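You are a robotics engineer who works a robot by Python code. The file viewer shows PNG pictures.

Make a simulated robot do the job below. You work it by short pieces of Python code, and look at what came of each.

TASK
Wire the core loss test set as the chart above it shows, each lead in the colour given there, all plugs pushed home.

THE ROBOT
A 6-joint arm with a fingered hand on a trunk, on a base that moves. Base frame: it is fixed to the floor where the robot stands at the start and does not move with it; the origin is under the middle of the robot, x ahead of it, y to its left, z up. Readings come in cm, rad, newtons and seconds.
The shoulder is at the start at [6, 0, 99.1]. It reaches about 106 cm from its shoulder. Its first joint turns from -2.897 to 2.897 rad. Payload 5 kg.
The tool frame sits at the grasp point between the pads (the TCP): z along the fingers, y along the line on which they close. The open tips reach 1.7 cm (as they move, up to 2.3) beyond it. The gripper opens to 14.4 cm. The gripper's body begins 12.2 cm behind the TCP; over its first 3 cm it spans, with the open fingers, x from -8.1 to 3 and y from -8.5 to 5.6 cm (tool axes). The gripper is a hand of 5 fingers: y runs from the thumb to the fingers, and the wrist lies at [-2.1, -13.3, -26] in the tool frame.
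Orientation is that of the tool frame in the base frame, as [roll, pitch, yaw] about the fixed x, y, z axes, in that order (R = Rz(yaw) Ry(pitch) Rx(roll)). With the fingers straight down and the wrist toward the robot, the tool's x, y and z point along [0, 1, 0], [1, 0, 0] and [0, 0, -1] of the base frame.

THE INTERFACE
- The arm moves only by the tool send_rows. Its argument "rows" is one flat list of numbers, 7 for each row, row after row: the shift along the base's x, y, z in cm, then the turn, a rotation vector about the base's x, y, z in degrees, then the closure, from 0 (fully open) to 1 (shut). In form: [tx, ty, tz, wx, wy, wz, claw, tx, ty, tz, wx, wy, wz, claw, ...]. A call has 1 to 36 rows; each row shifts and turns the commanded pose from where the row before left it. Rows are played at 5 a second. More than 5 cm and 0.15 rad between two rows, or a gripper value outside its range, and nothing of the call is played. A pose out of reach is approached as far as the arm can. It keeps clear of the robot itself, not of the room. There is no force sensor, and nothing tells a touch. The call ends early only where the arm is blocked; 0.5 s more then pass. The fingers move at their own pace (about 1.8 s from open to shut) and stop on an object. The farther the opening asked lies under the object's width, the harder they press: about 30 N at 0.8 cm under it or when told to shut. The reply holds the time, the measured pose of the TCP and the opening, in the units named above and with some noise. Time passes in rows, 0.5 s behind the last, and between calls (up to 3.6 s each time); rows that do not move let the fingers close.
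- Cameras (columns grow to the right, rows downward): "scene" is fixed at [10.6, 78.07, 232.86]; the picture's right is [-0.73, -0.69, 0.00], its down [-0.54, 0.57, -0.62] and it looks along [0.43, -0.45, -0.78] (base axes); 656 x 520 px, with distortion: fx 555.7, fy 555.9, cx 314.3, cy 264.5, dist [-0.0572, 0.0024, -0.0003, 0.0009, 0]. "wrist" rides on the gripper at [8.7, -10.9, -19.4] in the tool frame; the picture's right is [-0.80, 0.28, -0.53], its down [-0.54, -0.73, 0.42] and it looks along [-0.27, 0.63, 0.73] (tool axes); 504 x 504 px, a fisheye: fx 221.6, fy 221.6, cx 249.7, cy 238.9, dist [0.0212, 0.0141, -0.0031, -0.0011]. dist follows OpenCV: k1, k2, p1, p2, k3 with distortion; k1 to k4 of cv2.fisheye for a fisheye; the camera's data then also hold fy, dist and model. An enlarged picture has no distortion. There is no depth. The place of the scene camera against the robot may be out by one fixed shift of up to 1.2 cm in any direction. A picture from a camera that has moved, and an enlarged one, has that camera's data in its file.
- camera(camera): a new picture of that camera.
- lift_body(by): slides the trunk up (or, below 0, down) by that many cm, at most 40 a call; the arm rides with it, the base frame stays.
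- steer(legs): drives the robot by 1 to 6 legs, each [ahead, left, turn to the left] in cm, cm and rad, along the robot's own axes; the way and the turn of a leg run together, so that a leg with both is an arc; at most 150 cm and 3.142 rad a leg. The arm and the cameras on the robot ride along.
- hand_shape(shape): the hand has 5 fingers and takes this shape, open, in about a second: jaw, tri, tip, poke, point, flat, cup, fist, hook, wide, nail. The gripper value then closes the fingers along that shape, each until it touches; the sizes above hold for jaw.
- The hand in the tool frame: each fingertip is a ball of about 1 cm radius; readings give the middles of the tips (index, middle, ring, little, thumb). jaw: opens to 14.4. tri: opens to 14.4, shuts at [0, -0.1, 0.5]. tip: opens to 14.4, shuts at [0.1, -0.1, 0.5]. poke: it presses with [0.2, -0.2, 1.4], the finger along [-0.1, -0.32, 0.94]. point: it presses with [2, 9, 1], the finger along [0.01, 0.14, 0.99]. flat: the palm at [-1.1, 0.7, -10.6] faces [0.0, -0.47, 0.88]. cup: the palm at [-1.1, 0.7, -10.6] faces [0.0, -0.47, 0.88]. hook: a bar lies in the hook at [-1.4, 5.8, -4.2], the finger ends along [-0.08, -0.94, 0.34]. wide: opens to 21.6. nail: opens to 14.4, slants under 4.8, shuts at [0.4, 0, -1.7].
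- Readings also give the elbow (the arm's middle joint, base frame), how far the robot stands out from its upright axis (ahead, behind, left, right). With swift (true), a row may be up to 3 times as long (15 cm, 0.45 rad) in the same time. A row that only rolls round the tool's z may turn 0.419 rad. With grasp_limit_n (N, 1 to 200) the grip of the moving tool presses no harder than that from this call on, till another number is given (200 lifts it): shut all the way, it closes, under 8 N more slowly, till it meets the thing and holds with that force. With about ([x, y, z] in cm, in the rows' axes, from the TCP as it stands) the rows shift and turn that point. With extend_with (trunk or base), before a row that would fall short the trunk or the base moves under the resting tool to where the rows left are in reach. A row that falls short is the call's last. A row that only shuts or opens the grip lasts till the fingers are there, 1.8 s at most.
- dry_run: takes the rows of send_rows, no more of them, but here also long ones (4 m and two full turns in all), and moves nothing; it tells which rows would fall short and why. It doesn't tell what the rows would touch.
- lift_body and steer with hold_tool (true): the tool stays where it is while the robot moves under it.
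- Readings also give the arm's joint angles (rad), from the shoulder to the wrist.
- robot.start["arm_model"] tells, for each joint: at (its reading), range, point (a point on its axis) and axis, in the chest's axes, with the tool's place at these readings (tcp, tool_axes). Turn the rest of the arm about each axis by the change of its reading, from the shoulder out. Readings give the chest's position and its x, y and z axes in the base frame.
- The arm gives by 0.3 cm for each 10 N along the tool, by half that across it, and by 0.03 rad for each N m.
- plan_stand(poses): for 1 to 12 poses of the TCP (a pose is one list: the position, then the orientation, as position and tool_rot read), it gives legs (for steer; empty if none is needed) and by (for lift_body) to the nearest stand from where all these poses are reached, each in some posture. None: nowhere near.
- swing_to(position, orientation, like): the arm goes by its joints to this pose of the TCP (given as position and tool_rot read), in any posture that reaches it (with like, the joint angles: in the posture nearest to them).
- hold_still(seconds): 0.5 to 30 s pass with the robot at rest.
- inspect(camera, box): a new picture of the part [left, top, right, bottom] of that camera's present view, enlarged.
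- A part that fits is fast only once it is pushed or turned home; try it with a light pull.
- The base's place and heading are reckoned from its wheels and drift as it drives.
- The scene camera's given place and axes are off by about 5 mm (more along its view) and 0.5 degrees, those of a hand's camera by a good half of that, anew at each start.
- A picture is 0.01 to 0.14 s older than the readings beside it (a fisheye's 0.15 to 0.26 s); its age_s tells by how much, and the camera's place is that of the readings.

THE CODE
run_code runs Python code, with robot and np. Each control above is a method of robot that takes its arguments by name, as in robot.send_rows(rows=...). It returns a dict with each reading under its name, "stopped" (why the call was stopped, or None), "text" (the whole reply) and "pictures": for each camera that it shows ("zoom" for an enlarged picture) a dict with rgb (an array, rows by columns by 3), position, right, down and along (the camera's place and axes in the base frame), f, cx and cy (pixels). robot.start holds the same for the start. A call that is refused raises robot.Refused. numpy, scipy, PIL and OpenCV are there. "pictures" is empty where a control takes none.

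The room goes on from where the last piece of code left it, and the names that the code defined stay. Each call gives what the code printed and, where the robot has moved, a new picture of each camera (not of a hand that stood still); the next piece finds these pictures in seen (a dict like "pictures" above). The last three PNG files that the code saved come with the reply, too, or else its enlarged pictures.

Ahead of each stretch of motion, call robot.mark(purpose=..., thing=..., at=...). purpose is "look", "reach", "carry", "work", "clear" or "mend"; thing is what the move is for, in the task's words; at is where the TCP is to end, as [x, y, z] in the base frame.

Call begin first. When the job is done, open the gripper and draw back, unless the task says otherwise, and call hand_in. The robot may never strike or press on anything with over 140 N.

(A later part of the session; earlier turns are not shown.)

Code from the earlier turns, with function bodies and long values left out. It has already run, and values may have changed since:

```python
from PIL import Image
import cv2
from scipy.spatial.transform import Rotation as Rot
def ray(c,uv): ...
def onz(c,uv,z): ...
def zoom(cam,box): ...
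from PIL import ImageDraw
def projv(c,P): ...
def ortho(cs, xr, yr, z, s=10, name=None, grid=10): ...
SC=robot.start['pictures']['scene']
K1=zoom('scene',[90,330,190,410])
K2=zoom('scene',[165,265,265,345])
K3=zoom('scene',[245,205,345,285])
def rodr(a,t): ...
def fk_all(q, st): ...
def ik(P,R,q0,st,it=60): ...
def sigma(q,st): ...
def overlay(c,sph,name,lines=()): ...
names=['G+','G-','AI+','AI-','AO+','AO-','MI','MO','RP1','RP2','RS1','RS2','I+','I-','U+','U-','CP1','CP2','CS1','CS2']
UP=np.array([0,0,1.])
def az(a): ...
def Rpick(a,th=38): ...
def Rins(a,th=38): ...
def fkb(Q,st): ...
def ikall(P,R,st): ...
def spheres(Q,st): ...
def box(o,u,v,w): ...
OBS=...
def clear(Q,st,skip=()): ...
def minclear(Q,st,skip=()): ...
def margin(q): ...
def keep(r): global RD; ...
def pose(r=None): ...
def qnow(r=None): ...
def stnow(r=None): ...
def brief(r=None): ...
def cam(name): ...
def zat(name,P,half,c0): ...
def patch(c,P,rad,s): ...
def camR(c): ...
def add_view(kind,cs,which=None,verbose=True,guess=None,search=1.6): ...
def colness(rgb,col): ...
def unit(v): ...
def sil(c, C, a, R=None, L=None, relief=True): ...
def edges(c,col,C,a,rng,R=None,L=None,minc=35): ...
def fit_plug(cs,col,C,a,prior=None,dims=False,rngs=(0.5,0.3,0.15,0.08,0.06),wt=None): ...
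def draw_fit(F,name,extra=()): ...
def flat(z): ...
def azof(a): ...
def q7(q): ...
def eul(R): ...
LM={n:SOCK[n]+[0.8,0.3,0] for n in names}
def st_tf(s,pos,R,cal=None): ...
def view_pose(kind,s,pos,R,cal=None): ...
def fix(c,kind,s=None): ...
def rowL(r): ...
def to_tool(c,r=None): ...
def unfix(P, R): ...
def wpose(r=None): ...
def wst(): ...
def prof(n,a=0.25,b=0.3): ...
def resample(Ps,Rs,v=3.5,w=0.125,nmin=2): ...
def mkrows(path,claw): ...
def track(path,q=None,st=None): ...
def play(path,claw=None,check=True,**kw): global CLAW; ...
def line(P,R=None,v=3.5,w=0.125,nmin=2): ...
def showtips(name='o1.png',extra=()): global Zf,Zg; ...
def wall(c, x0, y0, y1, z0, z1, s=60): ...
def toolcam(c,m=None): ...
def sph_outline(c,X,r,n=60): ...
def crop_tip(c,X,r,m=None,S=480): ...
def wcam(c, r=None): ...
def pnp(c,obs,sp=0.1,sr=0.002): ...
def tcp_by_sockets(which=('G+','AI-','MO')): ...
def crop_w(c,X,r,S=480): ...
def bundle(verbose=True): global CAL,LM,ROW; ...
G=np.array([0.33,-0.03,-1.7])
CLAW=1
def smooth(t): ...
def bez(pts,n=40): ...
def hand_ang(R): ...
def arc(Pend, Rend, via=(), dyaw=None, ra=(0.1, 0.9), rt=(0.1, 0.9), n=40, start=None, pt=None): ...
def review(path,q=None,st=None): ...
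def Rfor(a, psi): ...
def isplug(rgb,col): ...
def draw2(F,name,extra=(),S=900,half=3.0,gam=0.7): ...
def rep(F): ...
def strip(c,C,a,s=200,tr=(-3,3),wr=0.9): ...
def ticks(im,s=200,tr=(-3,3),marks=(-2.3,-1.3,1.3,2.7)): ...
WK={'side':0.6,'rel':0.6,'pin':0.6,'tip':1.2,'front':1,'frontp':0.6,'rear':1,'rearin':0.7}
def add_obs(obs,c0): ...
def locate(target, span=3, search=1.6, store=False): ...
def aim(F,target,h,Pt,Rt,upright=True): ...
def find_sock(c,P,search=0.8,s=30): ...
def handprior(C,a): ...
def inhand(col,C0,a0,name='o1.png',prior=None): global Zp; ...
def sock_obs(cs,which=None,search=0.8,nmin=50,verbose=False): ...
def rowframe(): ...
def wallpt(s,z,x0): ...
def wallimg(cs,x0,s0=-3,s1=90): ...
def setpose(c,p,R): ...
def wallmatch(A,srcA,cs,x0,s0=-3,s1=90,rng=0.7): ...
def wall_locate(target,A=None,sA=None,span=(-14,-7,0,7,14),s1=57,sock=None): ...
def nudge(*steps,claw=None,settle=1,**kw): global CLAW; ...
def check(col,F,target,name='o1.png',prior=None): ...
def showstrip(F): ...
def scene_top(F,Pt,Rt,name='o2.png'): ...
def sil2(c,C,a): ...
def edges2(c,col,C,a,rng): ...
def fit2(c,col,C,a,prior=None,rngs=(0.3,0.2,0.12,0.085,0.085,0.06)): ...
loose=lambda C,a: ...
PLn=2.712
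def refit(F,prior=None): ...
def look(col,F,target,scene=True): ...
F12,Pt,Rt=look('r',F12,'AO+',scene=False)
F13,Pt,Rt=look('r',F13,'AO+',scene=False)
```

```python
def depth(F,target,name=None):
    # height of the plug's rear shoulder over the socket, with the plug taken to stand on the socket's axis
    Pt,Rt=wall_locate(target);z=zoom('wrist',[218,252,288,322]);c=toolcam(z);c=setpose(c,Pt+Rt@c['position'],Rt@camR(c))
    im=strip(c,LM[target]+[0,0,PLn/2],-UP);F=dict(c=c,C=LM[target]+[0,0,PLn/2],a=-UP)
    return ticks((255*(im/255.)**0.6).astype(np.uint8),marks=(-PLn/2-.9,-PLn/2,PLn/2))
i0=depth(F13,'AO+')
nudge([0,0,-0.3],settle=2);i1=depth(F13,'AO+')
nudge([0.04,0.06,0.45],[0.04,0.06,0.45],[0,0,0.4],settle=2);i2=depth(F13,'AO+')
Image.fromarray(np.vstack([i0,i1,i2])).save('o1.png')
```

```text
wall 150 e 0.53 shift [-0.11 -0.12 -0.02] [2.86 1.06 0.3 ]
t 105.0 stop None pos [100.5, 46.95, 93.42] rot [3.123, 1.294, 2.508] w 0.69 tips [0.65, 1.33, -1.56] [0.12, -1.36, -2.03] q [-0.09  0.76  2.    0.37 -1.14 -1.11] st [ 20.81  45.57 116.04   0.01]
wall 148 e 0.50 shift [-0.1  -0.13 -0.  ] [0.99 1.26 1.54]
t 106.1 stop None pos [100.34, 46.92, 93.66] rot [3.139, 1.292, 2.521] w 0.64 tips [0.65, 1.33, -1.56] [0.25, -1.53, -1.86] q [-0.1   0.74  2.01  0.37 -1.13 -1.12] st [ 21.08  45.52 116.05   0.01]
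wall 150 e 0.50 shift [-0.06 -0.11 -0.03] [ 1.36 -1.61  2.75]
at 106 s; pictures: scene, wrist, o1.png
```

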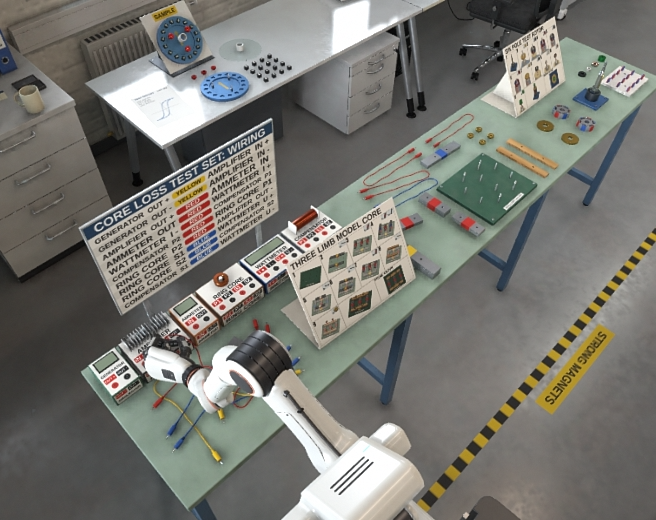

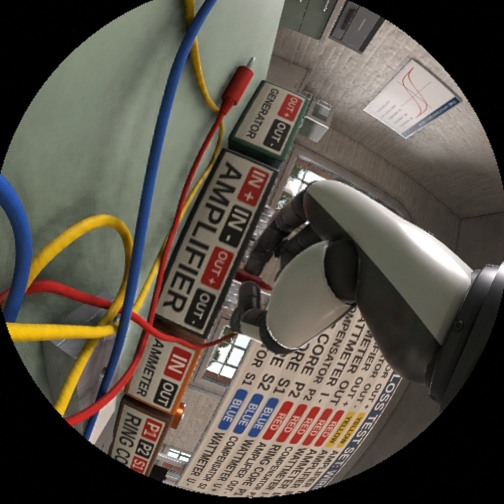

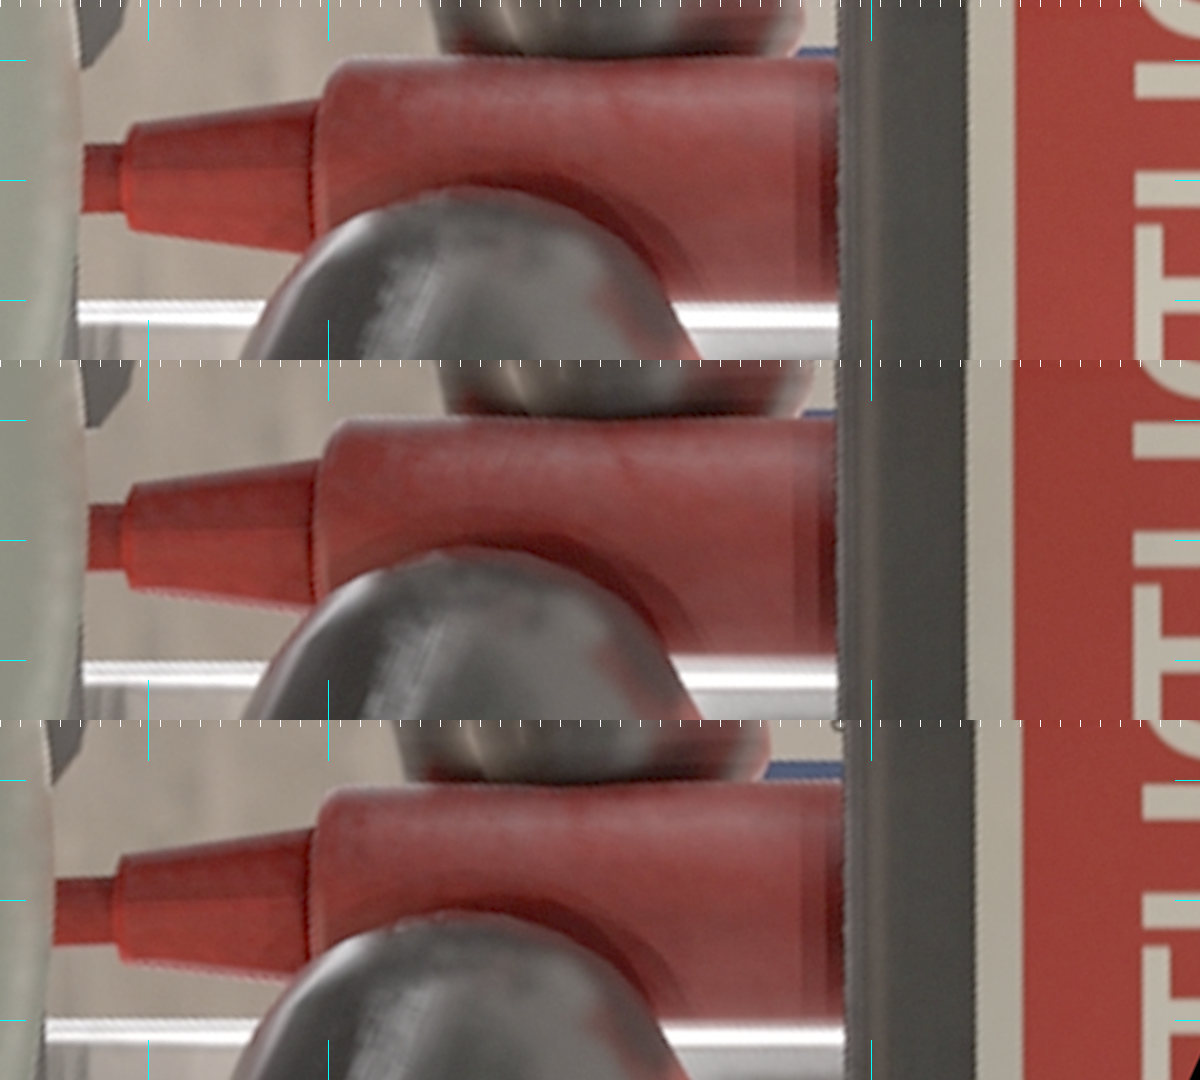

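```python
HAND=np.array([[0.5,1.25,-1.6,0.95],[0.45,2.9,-2.9,1.35],[0.55,4.2,-4.0,1.1],[0.7,5.3,-5.2,1.4],[0.8,4.7,-7.3,1.25],[0.9,4,-9.5,1.6],
 [0.3,-1.45,-1.8,1.1],[0.3,-3.2,-2.8,1.15],[0.3,-5.0,-3.9,1.7],[0.4,-5.6,-6,1.3],[0.5,-6,-8,1.6],[0.7,-5.3,-11.3,2.6],[0.7,-3.6,-14.3,2.3],
 [-1.4,0.4,-5.0,1.4],[-1.5,4.2,-4.7,1.4],[-3.7,0.2,-5.9,1.35],[-3.8,3.6,-5.5,1.35],[-5.6,-0.2,-6.9,1.2],[-5.9,2.6,-6.6,1.2],[-2,3.8,-9.5,2.0],[-5.8,2.5,-10.5,2.2],[-5.2,-1,-13.5,2.8],[0,0.5,-13,2.7],
 [-2.1,-3.5,-16,4.2],[-2.1,-7,-18,4.4],[-2.1,-9.5,-21,4.4],[8.9,-11.5,-20.2,2.0],[5,-10,-20,1.3]])
Pt,Rt=wall_locate('AO+')
Sz=fix(zat('scene',Pt+Rt@[0,-4,-14],70,SC),'scene');S_,rad=spheres(qnow()[None],wst())
overlay(Sz,[(Pt+Rt@x[:3],x[3]) for x in HAND]+list(zip(S_[0][len(HAND):],rad[len(HAND):])),'o1.png');Image.open('o1.png').resize((1312,1042),Image.BICUBIC).save('o1.png')
z=toolcam(zoom('wrist',[205,170,395,360]));I=Image.fromarray(z['rgb']).resize((1008,1008),Image.BICUBIC);D=ImageDraw.Draw(I)
for x in HAND[:15]: D.line([tuple(2*p) for p in sph_outline(z,x[:3],x[3])],fill='cyan')
I.save('o2.png')
```

```text
wall 150 e 0.50 shift [-0.06 -0.11 -0.03] [ 1.37 -1.64  2.75]
at 106 s; pictures: o1.png, o2.png
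```

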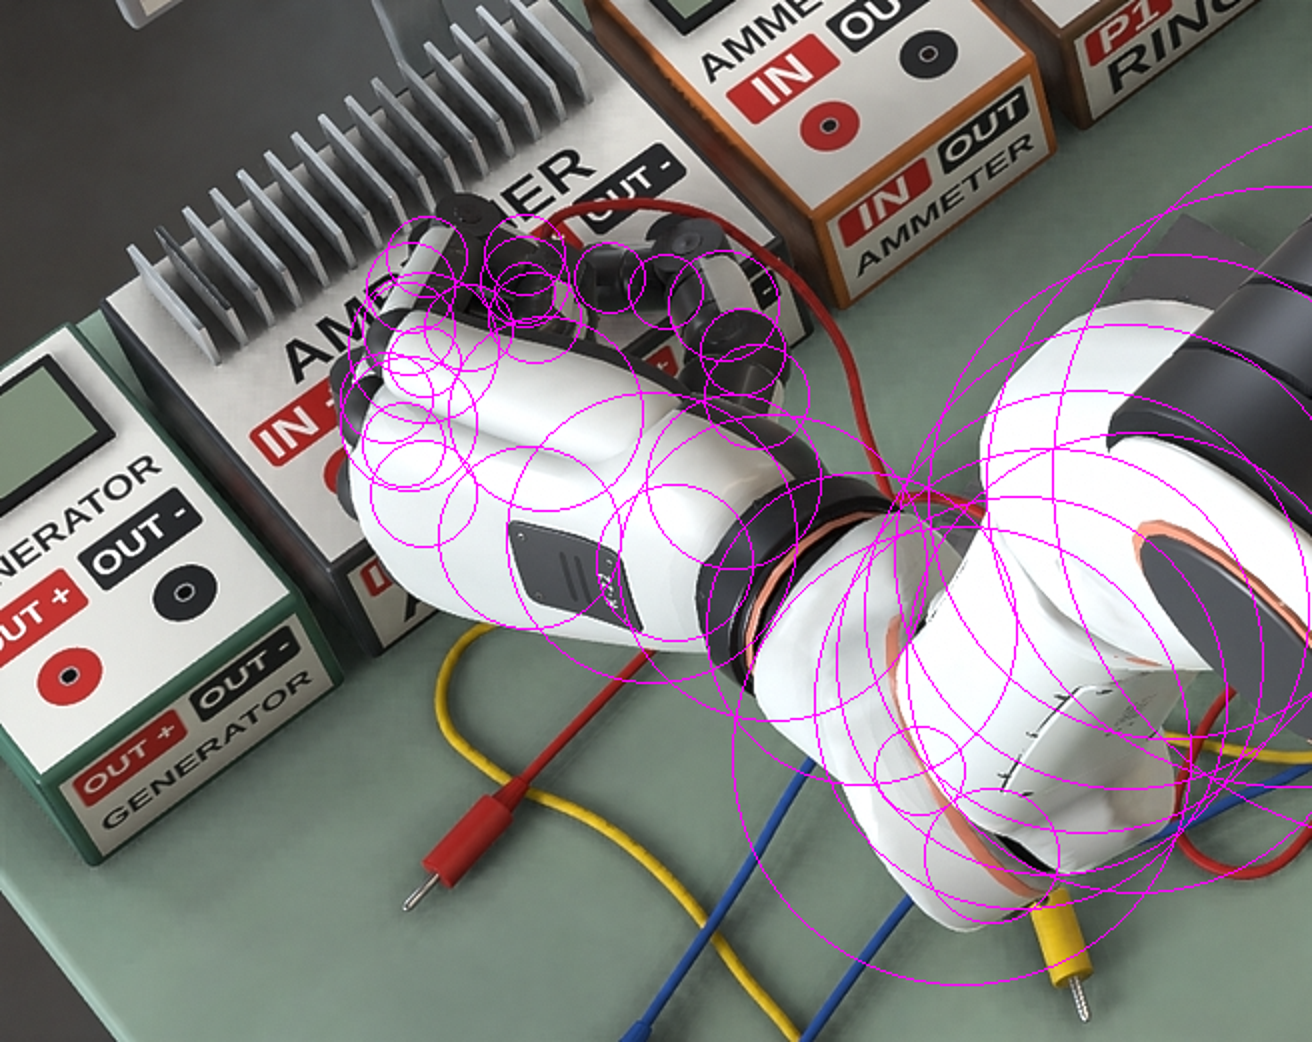

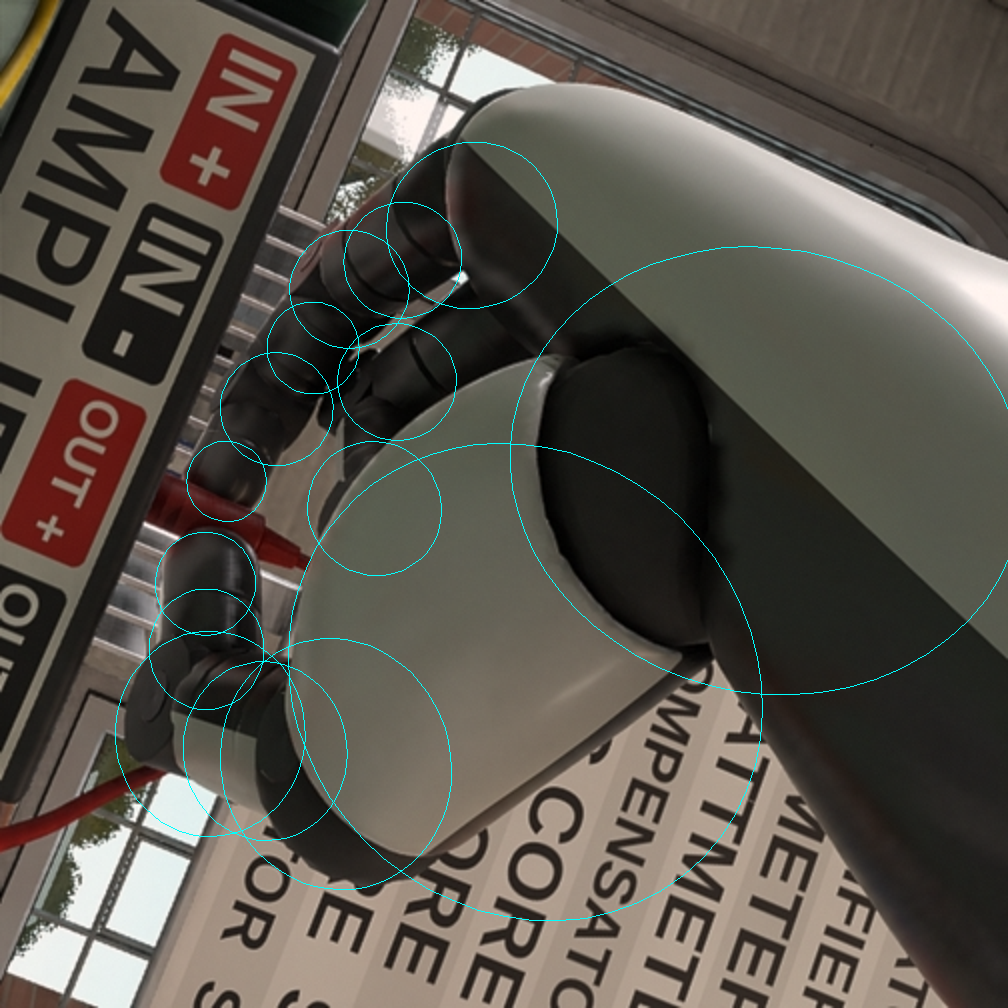

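```python
for n,uv,x in (('little PIP',(463,213),-7.3),('little DIP',(538,250),-6.7),('thumb IP',(686,238),-1.2),('thumb MCP',(748,330),-1.0)):
    o,d=ray(Sz,np.array(uv)/2);o=Rt.T@(o-Pt);d=Rt.T@d;print(n,o+d*(x-o[0])/d[0],d)
o_,e_,n_=rowframe()
def rowbox(s0,s1,b0,b1,z0,z1): return box(o_+s0*e_-b0*n_+z0*UP,(s1-s0)*e_,-(b1-b0)*n_,(z1-z0)*UP)
Kf2=fix(K2,'scene');Kf3=fix(K3,'scene')
img=ortho([fix(K1,'scene'),Kf2,Kf3],(92,116),(-26,72),91.98,14,'o1.png')
```

```text
little PIP [-7.3   1.26 -6.54] [0.64 0.17 0.75]
little DIP [-6.7  -0.87 -8.02] [0.64 0.16 0.75]
thumb IP [-1.2  -4.08 -2.16] [0.65 0.13 0.75]
thumb MCP [-1.   -5.99 -6.6 ] [0.66 0.12 0.74]
at 106 s; pictures: o1.png
```

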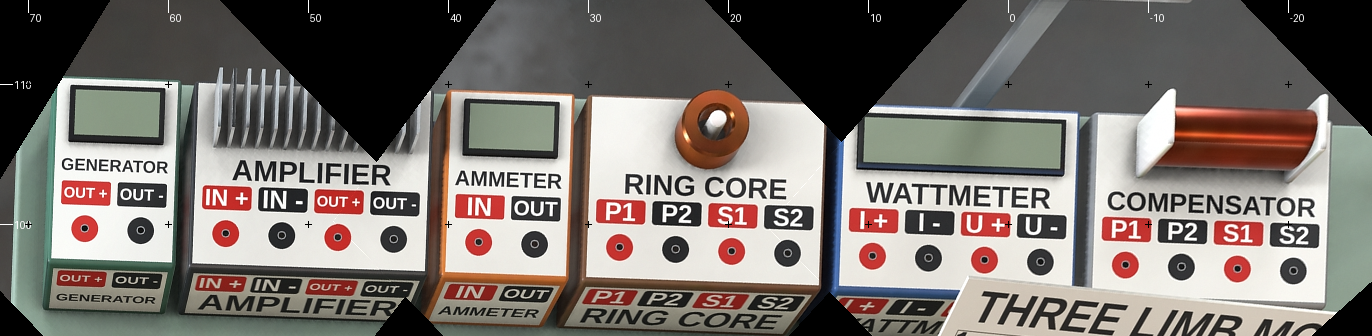

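```python
HAND[7]=[0.1,-3.0,-2.2,1.15];HAND[8]=[-0.2,-4.5,-2.6,1.65];HAND[9]=[0,-5.3,-4.8,1.3];HAND[10]=[0.3,-6,-7,1.6];HAND[11]=[0.7,-4.9,-11,2.3];HAND[18]=[-5.9,1.5,-6.0,1.2]
OBS['bench']=box([60.5,73,80],[-9,-245,0],[53,-2,0],[0,0,6.05])
OBS['boxes']=rowbox(-2.5,88.5,-2.55,10.5,-6,-0.03);del OBS['tops']
OBS['sink']=rowbox(9.2,23.4,6.1,9.6,-1,2.4);OBS['toroid']=rowbox(42.2,46.4,6.0,10.2,-1,2.2);OBS['coil']=rowbox(74.5,87,5.8,9.3,-1,3.4)
OBS['cardfoot']=box([68.7,15.7,85],[-4.4,-42,0],[18.5,-1.9,0],[0,0,1.3])
SOFT=('bench','boxes','sink','toroid','coil','bar','bar2','bar3','cardfoot')
def handclear(P,R,opening=0.5):
    H=HAND.copy();H[:4,1]+=opening*np.array([1,1,.8,.5]);H[6:11,1]-=opening*np.array([1,1,1,.8,.5])
    S=P+H[:,:3]@R.T;out={}
    for k,(o,E,L) in OBS.items():
        l=(S-o)@E.T;out[k]=(np.linalg.norm(l-np.clip(l,0,L),axis=-1)-H[:,3]).min()
    pl={}
    for n in names:
        d=S-LM[n];r=np.linalg.norm(d[:,:2],axis=1)
        pl[n]=min((np.hypot(np.maximum(r-0.6,0),np.maximum(d[:,2]-2.7,0))-H[:,3]).min(),(np.hypot(np.maximum(r-0.3,0),np.maximum(d[:,2]-4.0,0))-H[:,3]).min())
    return out,pl
def inspose(n,psi,th=16):
    R=Rpick(psi,th-90);return LM[n]+[0,0,1.9]-R@np.array([0.35,-0.1,-1.7])+0.3*az(psi),R
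for n in names:
    s=[]
    for psi in range(70,280,10):
        P,R=inspose(n,psi);o,pl=handclear(P,R);w=P+R@[-2.1,-13.3,-26]
        cw=min(np.linalg.norm((l:=(w-OBS[k][0])@OBS[k][1].T)-np.clip(l,0,OBS[k][2]))-6.3 for k in('card','chart'))
        if min(o['chart'],o['card'],cw)<1.5 or min(o['sink'],o['toroid'],o['coil'])<0.3: continue
        s.append('%d:%s'%(psi,','.join(m for m in names if m!=n and pl[m]<0.15) or '-'))
    print(n,' '.join(s))
```

```text
G+ 70:- 80:- 90:- 100:- 110:- 120:- 130:- 140:- 150:- 160:- 170:G- 180:G- 190:G- 200:G- 210:G- 220:AI+ 230:AI+ 240:AI+,AO-
G- 70:- 80:G+ 90:G+ 100:G+ 110:G+ 120:G+ 130:G+ 140:G+ 150:G+ 160:G+ 170:G+,AI+ 180:G+,AI+ 190:AI+ 200:AI+ 210:AI+ 220:AI+,AI- 230:AI- 240:AI-,MI
AI+ 80:G+ 90:G+ 100:G+ 110:G+ 120:G+,G- 130:G- 140:G- 150:G- 160:G- 170:AI- 180:AI- 190:AI- 200:AI-,AO+ 210:AI-,AO+ 220:AO+ 230:AO+,AO- 240:AO+,AO-,MO
AI- 110:G-,AI+ 120:G-,AI+ 130:AI+ 140:AI+ 150:AI+ 160:AI+ 170:AI+,AO+ 180:AI+,AO+ 190:AO+ 200:AO+,AO- 210:AO+,AO- 220:AO- 230:AO- 240:AO-,RP1
AO+ 110:AI+,AI- 120:AI+,AI- 130:AI+,AI- 140:AI+,AI- 150:AI+,AI- 160:AI- 170:AI-,AO- 180:AI-,AO- 190:AO- 200:AO- 210:AO- 220:MI 230:MI 240:MI,RP1,RP2
AO- 110:AI-,AO+ 120:AI-,AO+ 130:AI-,AO+ 140:AI-,AO+ 150:AI-,AO+ 160:AO+ 170:AO+,MI 180:AO+,MI 190:MI 200:MI 210:MI 220:MI,MO 230:MO 240:MO,RP2,RS1
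MI 110:AO+ 120:AO+,AO- 130:AO- 140:AO- 150:AO- 160:AO- 170:MO 180:MO 220:RP1 230:RP1 240:RP1,RS2
MO 70:AO+,AO- 80:AO+,AO-,MI 90:AO-,MI 100:AO-,MI 110:AO-,MI 120:AO-,MI 130:MI 140:MI 150:MI 160:MI 170:MI,RP1 220:RP1,RP2 230:RP2 240:RP2,I+
RP1 70:MI 80:MI 90:MI 100:MI 110:MI 120:MI,MO 130:MO 140:MO 150:MO 160:MO 220:RS1 230:RS1,RS2 240:RS1,RS2,I-,U+
RP2 80:MI,MO,RP1 90:MO,RP1 100:MO,RP1 110:MO,RP1 120:MO,RP1 130:RP1 140:RP1 150:RP1 220:RS2 230:RS2 240:RS2,U+,U-
RS1 110:RP1,RP2 120:RP1,RP2 130:RP1,RP2 140:RP1,RP2 220:I+ 230:I+ 240:I+,U-
RS2 110:RP2,RS1 120:RP2,RS1 130:RP2,RS1 220:I+,I- 230:I- 240:I-,CP1
I+ 70:RP2,RS1 80:RP2,RS1 90:RS1 100:RS1 110:RS1 120:RS1,RS2 210:I-,U+ 220:U+ 230:U+,U- 240:U+,U-,CP2,CS1
I- 70:RS1,RS2 80:RS1,RS2,I+ 90:RS2,I+ 100:RS2,I+ 110:RS2,I+ 210:U+,U- 220:U- 230:U- 240:U-,CS1,CS2
U+ 70:RS2 80:RS2,I- 90:I- 210:U- 220:CP1 230:CP1 240:CP1,CS2
U- 70:I+ 80:I+,U+ 90:I+,U+ 210:CP1 220:CP1,CP2 230:CP2 240:CP2
CP1 80:I-,U+ 210:CP2,CS1 220:CS1 230:CS1,CS2
CP2 210:CS1,CS2 220:CS2 230:CS2
CS1 200:CS2 210:CS2 220:- 230:-
CS2 190:- 200:- 210:- 220:- 230:- 240:- 250:-
at 106 s; pictures: none, as the robot has not moved
```

```python
def play(path,claw=None,check=True,**kw):
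    global CLAW
    claw=CLAW if claw is None else claw;rows=mkrows(path,claw)
    if check:
        Q,ok=track(path);assert ok,'my IK fails at row %d'%len(Q)
        k,c=minclear(Q,wst(),SOFT);assert c>1.0,(k,c)
    for i in range(0,len(rows),36*7):
        keep(robot.send_rows(rows=rows[i:i+36*7],**kw));CLAW=rows[i:i+36*7][-1]
        if RD['stopped']: print('STOPPED',RD['text']);break
    brief();P,R=wpose();print('  err',P-path[-1][0],(Rot.from_matrix(R@path[-1][1].T).as_rotvec()*1000).round(0),'rows',len(path))
P,R=wpose();g=P+R@G;h=az(145)
Re=Rpick(150,-35);ge=g+7*h+[0,0,13]
path=resample(*arc(ge-Re@G,Re,[g+4*h+[0,0,0.5],g+6*h+[0,0,5]],ra=(0.4,1),rt=(0.3,1)),v=2.2);review(path)
robot.mark(purpose='clear',thing='red lead in AMPLIFIER OUT +',at=(ge-Re@G).tolist())
nudge([0,0,0],claw=0.84,settle=1)
play(path+[path[-1]])
PLUGGED={'AO+':'r'}
```

```text
ok True 11 / 11 qend [-0.01  0.28  1.91 -1.88 -0.36  0.97] min|q5| 0.28 maxstep [0.03 0.11 0.07 0.82 0.22 0.83] lim 0.43 {'boxes': 0.8, 'bench': 2.7, 'bar': 6.1, 'sink': 4.7}
t 107.8 stop None pos [100.1, 46.99, 93.92] rot [-3.128, 1.293, 2.539] w 2.4 tips [0.29, 2.34, -1.62] [0.14, -2.35, -1.83] q [-0.1   0.73  2.02  0.37 -1.12 -1.12] st [ 21.01  45.52 115.99   0.01]
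t 111.2 stop None pos [94.59, 51.31, 105.58] rot [3.134, 0.609, 2.615] w 2.4 tips [0.36, 2.3, -1.53] [0.22, -2.28, -1.83] q [-0.01  0.29  1.9  -1.86 -0.36  0.95] st [ 20.99  45.51 115.99   0.01]
  err [ 0.31 -0.   -0.03] [ 6. -2.  1.] rows 12
at 111 s; pictures: scene, wrist
```

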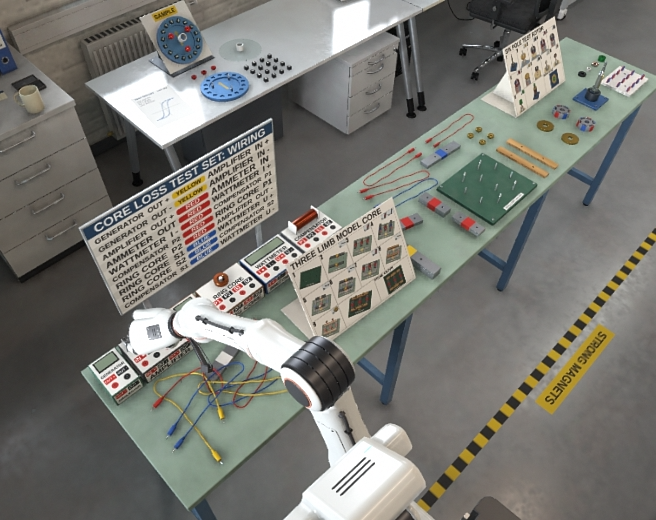

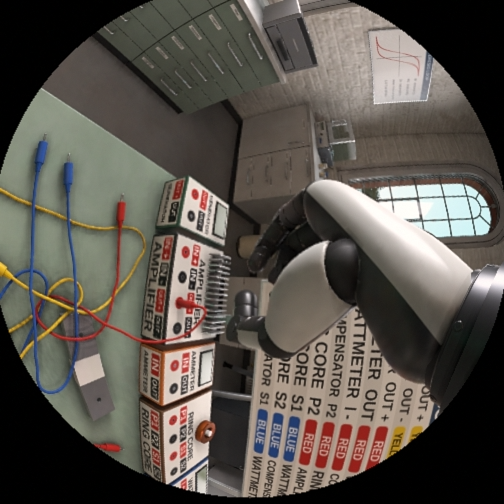

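```python
import inspect as _insp, time
cs=cam('scene'); cw=cam('wrist')
from PIL import Image
Image.fromarray(cs['rgb']).save('s.png'); Image.fromarray(cw['rgb']).save('w.png')
```

```text
<lambda> (C, a)
at 111 s; pictures: s.png, w.png
```

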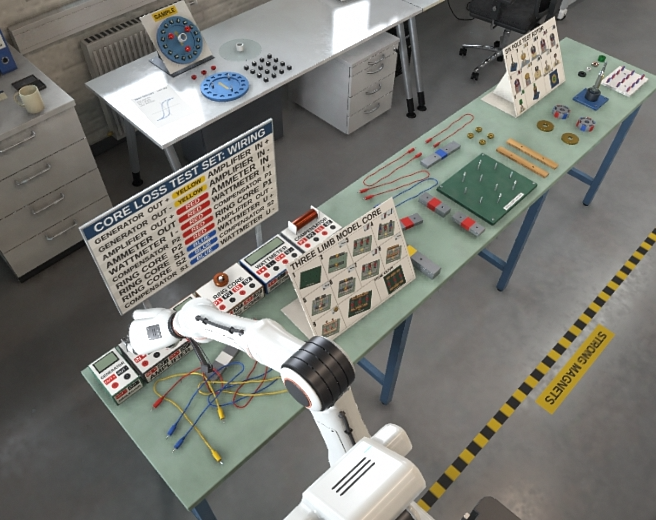

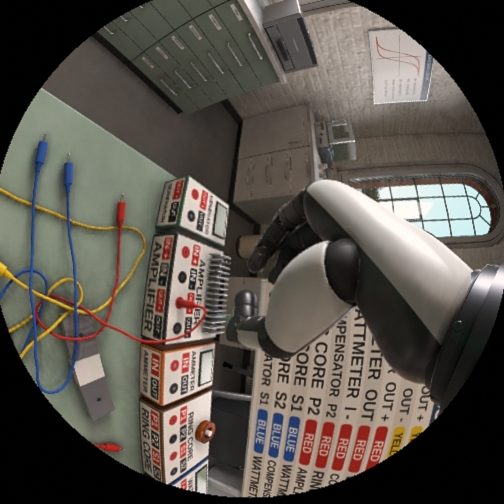

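```python
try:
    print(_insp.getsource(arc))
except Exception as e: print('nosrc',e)
z1=zoom('scene',[140,340,290,490])
Image.fromarray(z1['rgb']).save('z1.png'); print(z1['rgb'].shape)
z2=zoom('wrist',[0,180,200,420])
Image.fromarray(z2['rgb']).save('z2.png'); print(z2['rgb'].shape)
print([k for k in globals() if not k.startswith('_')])
```

```text
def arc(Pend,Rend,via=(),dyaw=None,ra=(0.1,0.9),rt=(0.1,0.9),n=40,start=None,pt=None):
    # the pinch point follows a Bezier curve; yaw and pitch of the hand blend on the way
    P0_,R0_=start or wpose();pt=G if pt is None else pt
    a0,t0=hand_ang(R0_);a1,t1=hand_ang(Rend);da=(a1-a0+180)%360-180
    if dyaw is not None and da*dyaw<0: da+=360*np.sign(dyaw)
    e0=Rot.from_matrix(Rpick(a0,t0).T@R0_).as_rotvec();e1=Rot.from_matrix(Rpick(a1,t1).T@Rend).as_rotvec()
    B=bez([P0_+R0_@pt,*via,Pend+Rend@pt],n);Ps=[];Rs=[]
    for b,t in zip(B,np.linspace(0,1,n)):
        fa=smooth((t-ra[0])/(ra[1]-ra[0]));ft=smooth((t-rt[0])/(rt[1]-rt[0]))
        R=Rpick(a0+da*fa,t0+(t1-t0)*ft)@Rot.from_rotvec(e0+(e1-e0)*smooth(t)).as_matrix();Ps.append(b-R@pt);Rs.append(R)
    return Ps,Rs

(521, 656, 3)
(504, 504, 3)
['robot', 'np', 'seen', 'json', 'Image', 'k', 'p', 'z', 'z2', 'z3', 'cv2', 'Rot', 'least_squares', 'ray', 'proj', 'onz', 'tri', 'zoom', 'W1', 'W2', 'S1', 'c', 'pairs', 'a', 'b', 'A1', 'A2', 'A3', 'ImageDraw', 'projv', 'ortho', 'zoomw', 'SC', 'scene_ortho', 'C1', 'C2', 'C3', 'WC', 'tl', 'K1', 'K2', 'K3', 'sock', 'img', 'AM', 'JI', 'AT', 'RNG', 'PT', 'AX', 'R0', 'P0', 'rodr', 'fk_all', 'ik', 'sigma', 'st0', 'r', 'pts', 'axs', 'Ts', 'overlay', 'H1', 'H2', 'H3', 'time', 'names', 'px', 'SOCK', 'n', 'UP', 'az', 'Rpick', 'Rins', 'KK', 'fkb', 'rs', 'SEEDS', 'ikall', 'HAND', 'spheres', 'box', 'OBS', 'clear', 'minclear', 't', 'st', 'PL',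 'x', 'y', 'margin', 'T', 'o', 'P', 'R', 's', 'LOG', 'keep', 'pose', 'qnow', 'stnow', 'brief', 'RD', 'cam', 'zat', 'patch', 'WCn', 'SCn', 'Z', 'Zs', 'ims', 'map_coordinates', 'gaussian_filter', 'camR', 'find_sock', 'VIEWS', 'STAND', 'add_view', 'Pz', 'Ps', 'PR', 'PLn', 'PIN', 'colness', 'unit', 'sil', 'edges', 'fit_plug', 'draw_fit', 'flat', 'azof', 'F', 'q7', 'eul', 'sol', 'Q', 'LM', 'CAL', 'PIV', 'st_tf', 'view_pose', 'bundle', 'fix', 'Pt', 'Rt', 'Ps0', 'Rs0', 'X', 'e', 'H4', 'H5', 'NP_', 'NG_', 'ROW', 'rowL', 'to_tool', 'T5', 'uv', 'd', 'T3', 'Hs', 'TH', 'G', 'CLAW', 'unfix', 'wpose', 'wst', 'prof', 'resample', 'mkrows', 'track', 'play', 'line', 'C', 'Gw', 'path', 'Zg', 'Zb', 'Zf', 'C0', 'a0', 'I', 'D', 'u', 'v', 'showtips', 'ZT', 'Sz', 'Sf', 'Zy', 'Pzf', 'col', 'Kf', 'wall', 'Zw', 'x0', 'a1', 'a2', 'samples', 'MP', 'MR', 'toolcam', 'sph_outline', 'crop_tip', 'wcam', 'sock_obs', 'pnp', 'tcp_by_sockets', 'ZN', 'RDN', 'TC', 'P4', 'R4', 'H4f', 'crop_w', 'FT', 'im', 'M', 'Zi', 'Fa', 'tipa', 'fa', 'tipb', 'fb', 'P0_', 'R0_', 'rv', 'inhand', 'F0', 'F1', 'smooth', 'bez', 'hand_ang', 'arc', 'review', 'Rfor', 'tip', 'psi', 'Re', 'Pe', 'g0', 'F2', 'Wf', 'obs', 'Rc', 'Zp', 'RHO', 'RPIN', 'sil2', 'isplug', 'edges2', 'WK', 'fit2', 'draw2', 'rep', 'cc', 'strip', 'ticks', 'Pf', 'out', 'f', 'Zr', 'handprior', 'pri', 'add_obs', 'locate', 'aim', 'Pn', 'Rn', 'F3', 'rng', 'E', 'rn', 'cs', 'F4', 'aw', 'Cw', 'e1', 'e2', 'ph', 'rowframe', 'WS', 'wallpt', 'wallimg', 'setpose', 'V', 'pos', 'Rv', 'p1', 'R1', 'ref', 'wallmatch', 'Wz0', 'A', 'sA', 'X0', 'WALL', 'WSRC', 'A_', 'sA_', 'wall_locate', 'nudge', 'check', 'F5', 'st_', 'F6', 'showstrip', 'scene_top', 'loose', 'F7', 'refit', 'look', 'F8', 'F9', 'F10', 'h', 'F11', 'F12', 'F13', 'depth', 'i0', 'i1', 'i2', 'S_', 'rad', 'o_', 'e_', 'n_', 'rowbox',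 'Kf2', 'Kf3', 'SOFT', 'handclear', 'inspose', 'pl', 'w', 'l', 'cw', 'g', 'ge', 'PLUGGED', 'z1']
at 111 s; pictures: z1.png, z2.png
```

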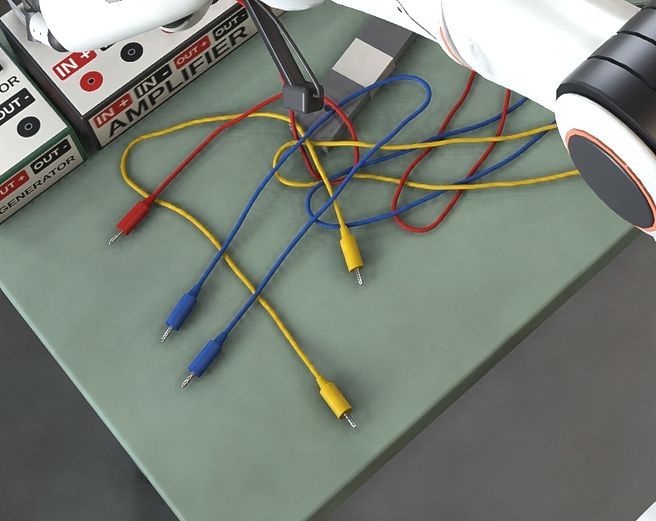

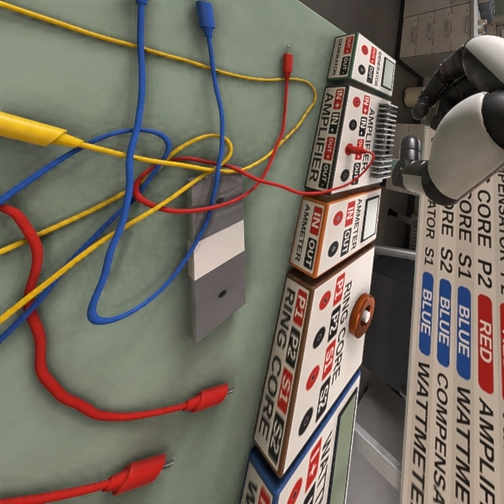

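```python
SC=cam('scene')
def sortho(xr,yr,z,s,name,step=15,half=42):
    c0=fix(cam('scene'),'scene');cs=[c0]
    for x in np.arange(xr[0]+step/2,xr[1]+step/2-1,step):
        for y in np.arange(yr[0]+step/2,yr[1]+step/2-1,step):
            cs.append(fix(zat('scene',np.array([x,y,z]),half,c0),'scene'))
    # blend by the distance from each picture's border
    H=int((xr[1]-xr[0])*s);W=int((yr[1]-yr[0])*s)
    X=xr[1]-(np.arange(H)+.5)/s;Y=yr[1]-(np.arange(W)+.5)/s
    P=np.stack([*np.meshgrid(X,Y,indexing='ij'),np.full((H,W),z)],-1)
    out=np.zeros((H,W,3),np.uint8);q=np.zeros((H,W))
    for i,c in enumerate(cs):
        uv=projv(c,P).astype(np.float32);h,w=c['rgb'].shape[:2]
        m=np.minimum(np.minimum(uv[...,0],w-1-uv[...,0]),np.minimum(uv[...,1],h-1-uv[...,1]))*(1e-3 if i==0 else 1);ok=m>q
        out[ok]=cv2.remap(np.ascontiguousarray(c['rgb']),uv[...,0],uv[...,1],cv2.INTER_CUBIC)[ok];q[ok]=m[ok]
    I=Image.fromarray(out);D=ImageDraw.Draw(I);grid=5
    for x in np.arange(np.ceil(xr[0]/grid)*grid,xr[1],grid):
        v=(xr[1]-x)*s;D.line([0,v,12,v],fill='white');D.text((14,v-5),'%g'%x,fill='white')
        for y in np.arange(np.ceil(yr[0]/grid)*grid,yr[1],grid):
            u=(yr[1]-y)*s;D.line([u-2,v,u+2,v],fill='black');D.line([u,v-2,u,v+2],fill='black')
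    for y in np.arange(np.ceil(yr[0]/grid)*grid,yr[1],grid):
        u=(yr[1]-y)*s;D.line([u,0,u,12],fill='white');D.text((u+2,12),'%g'%y,fill='white')
    if name: I.save(name)
    return I
sortho((56,104),(12,72),86.5,20,'o1.png');
zz=zoom('wrist',[0,250,130,380]);Image.fromarray(zz['rgb']).resize((1008,1008),Image.BICUBIC).save('o2.png')
zz=zoom('scene',[190,358,240,408]);Image.fromarray(zz['rgb']).resize((1312,1042),Image.BICUBIC).save('o3.png')
```

```text
at 111 s; pictures: o1.png, o2.png, o3.png
```

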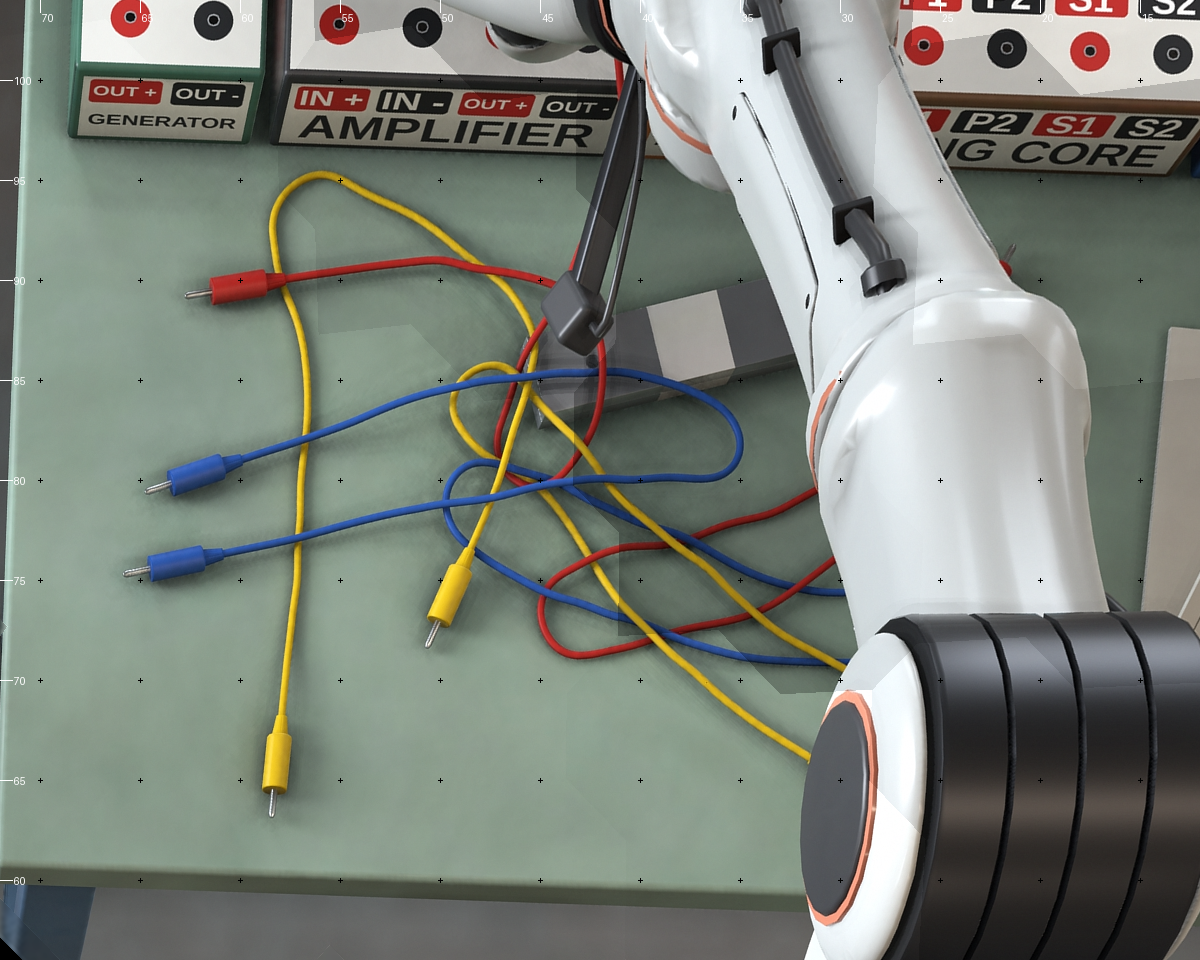

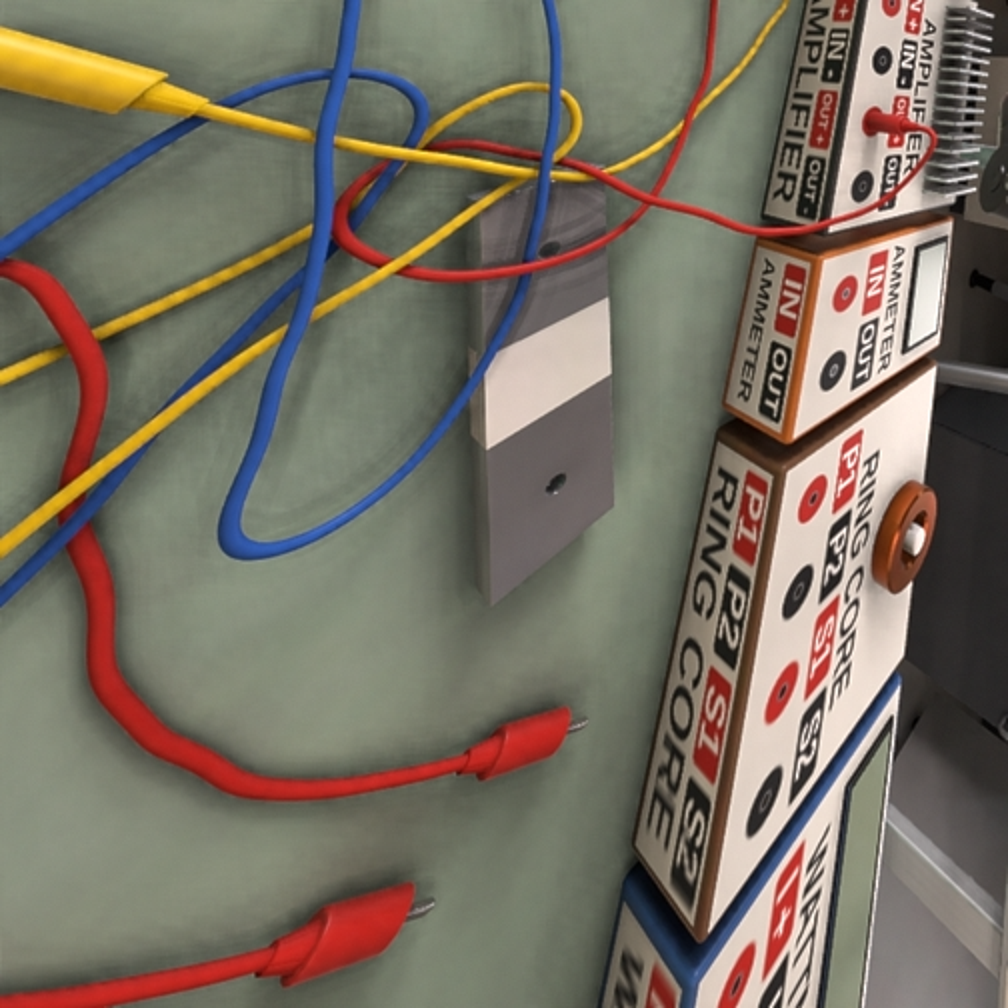

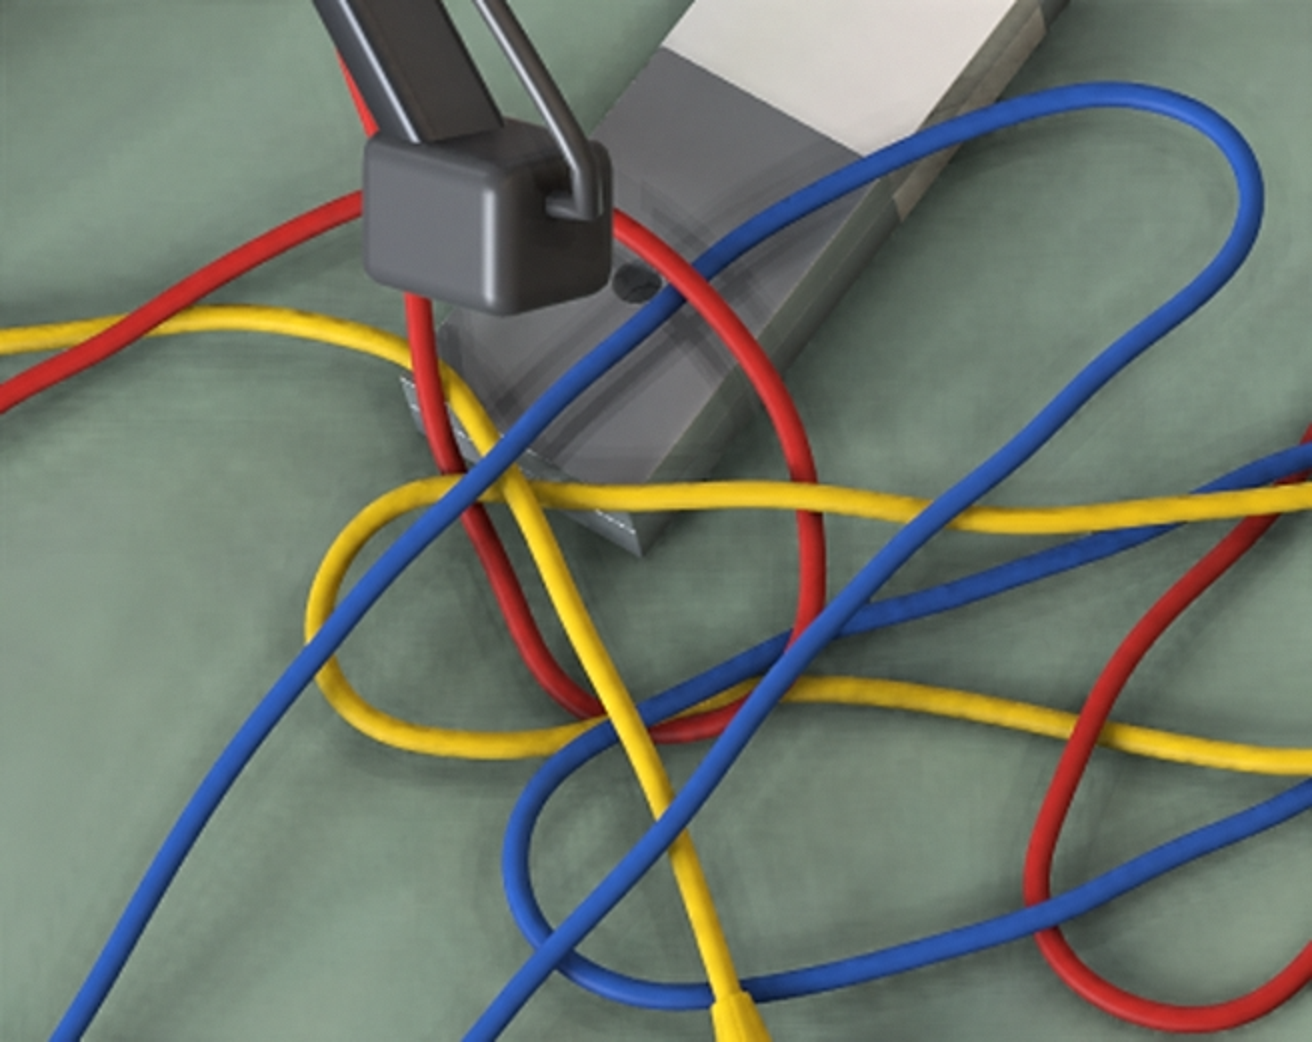

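```python
cw=cam('wrist');Wf=wcam(cw)
z=zoom('wrist',[60,410,150,500]);zc=wcam(z);Image.fromarray(z['rgb']).resize((1008,1008),Image.BICUBIC).save('o1.png')
z2=zoom('wrist',[0,250,130,380]);z2=zoom('wrist',[0,180,200,420]);zc2=wcam(z2)
print('r2a',onz(zc2,(233,391),86.7),onz(zc2,(190,405),86.7));print('r2b',onz(zc2,(174,463),86.7),onz(zc2,(108,480),86.7))
for n in ['AO-','MI','MO','RP1']:
    for th in (16,24,32):
        out=[]
        for psi in range(150,245,10):
            o,pl=handclear(*inspose(n,psi,th));i=names.index(n)
            out.append('%d:%.1f/%.1f'%(psi,pl[names[i-1]],pl[names[i+1]]))
        print(n,th,' '.join(out))
```

```text
r2a [91.77 21.41 86.7 ] [87.88 23.66 86.7 ]
r2b [87.73 19.74 86.7 ] [83.54 23.08 86.7 ]
AO- 16 150:-1.4/1.6 160:-1.4/0.8 170:-0.9/-0.1 180:-0.3/-0.8 190:0.4/-1.2 200:1.0/-0.8 210:1.3/-1.1 220:1.6/-0.4 230:1.9/0.4 240:2.2/1.2
AO- 24 150:-1.4/1.5 160:-1.4/0.7 170:-1.0/-0.2 180:-0.3/-0.9 190:0.4/-1.1 200:1.0/-0.9 210:1.3/-1.1 220:1.6/-0.1 230:1.9/0.5 240:2.3/1.4
AO- 32 150:-1.4/1.4 160:-1.4/0.5 170:-1.0/-0.3 180:-0.4/-0.9 190:0.3/-1.1 200:0.9/-1.1 210:1.3/-0.9 220:1.6/0.1 230:2.0/0.6 240:2.3/1.5
MI 16 150:-1.0/0.8 160:-0.4/0.2 170:0.5/-0.4 180:1.1/-1.0 190:1.7/-1.2 200:2.4/-1.0 210:3.0/-0.4 220:3.5/0.3 230:3.8/0.9 240:4.1/0.8
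MI 24 150:-1.0/0.8 160:-0.5/0.2 170:0.4/-0.5 180:1.1/-1.1 190:1.7/-1.3 200:2.3/-0.9 210:3.0/-0.3 220:3.5/0.3 230:3.8/0.9 240:4.2/1.0
MI 32 150:-1.0/0.7 160:-0.5/0.0 170:0.3/-0.6 180:1.1/-1.1 190:1.6/-1.2 200:2.3/-0.8 210:2.9/-0.2 220:3.6/0.4 230:3.9/1.0 240:4.2/1.3
MO 16 150:-1.4/1.6 160:-1.4/0.8 170:-0.9/-0.1 180:-0.3/-0.8 190:0.4/-1.2 200:1.0/-0.8 210:1.3/-1.1 220:1.6/-0.4 230:1.9/0.4 240:2.2/1.2
MO 24 150:-1.4/1.5 160:-1.4/0.7 170:-1.0/-0.2 180:-0.3/-0.9 190:0.4/-1.1 200:1.0/-0.9 210:1.3/-1.1 220:1.6/-0.1 230:1.9/0.5 240:2.3/1.4
MO 32 150:-1.4/1.4 160:-1.4/0.5 170:-1.0/-0.3 180:-0.4/-0.9 190:0.3/-1.1 200:0.9/-1.1 210:1.3/-0.9 220:1.6/0.1 230:2.0/0.6 240:2.3/1.5
RP1 16 150:-1.0/0.8 160:-0.4/0.2 170:0.5/-0.4 180:1.1/-1.0 190:1.7/-1.2 200:2.4/-1.0 210:3.0/-0.4 220:3.5/0.3 230:3.8/0.9 240:4.1/0.8
RP1 24 150:-1.0/0.8 160:-0.5/0.2 170:0.4/-0.5 180:1.1/-1.1 190:1.7/-1.3 200:2.3/-0.9 210:3.0/-0.3 220:3.5/0.3 230:3.8/0.9 240:4.2/1.0
RP1 32 150:-1.0/0.7 160:-0.5/0.0 170:0.3/-0.6 180:1.1/-1.1 190:1.6/-1.2 200:2.3/-0.8 210:2.9/-0.2 220:3.6/0.4 230:3.9/1.0 240:4.2/1.3
at 111 s; pictures: o1.png
```

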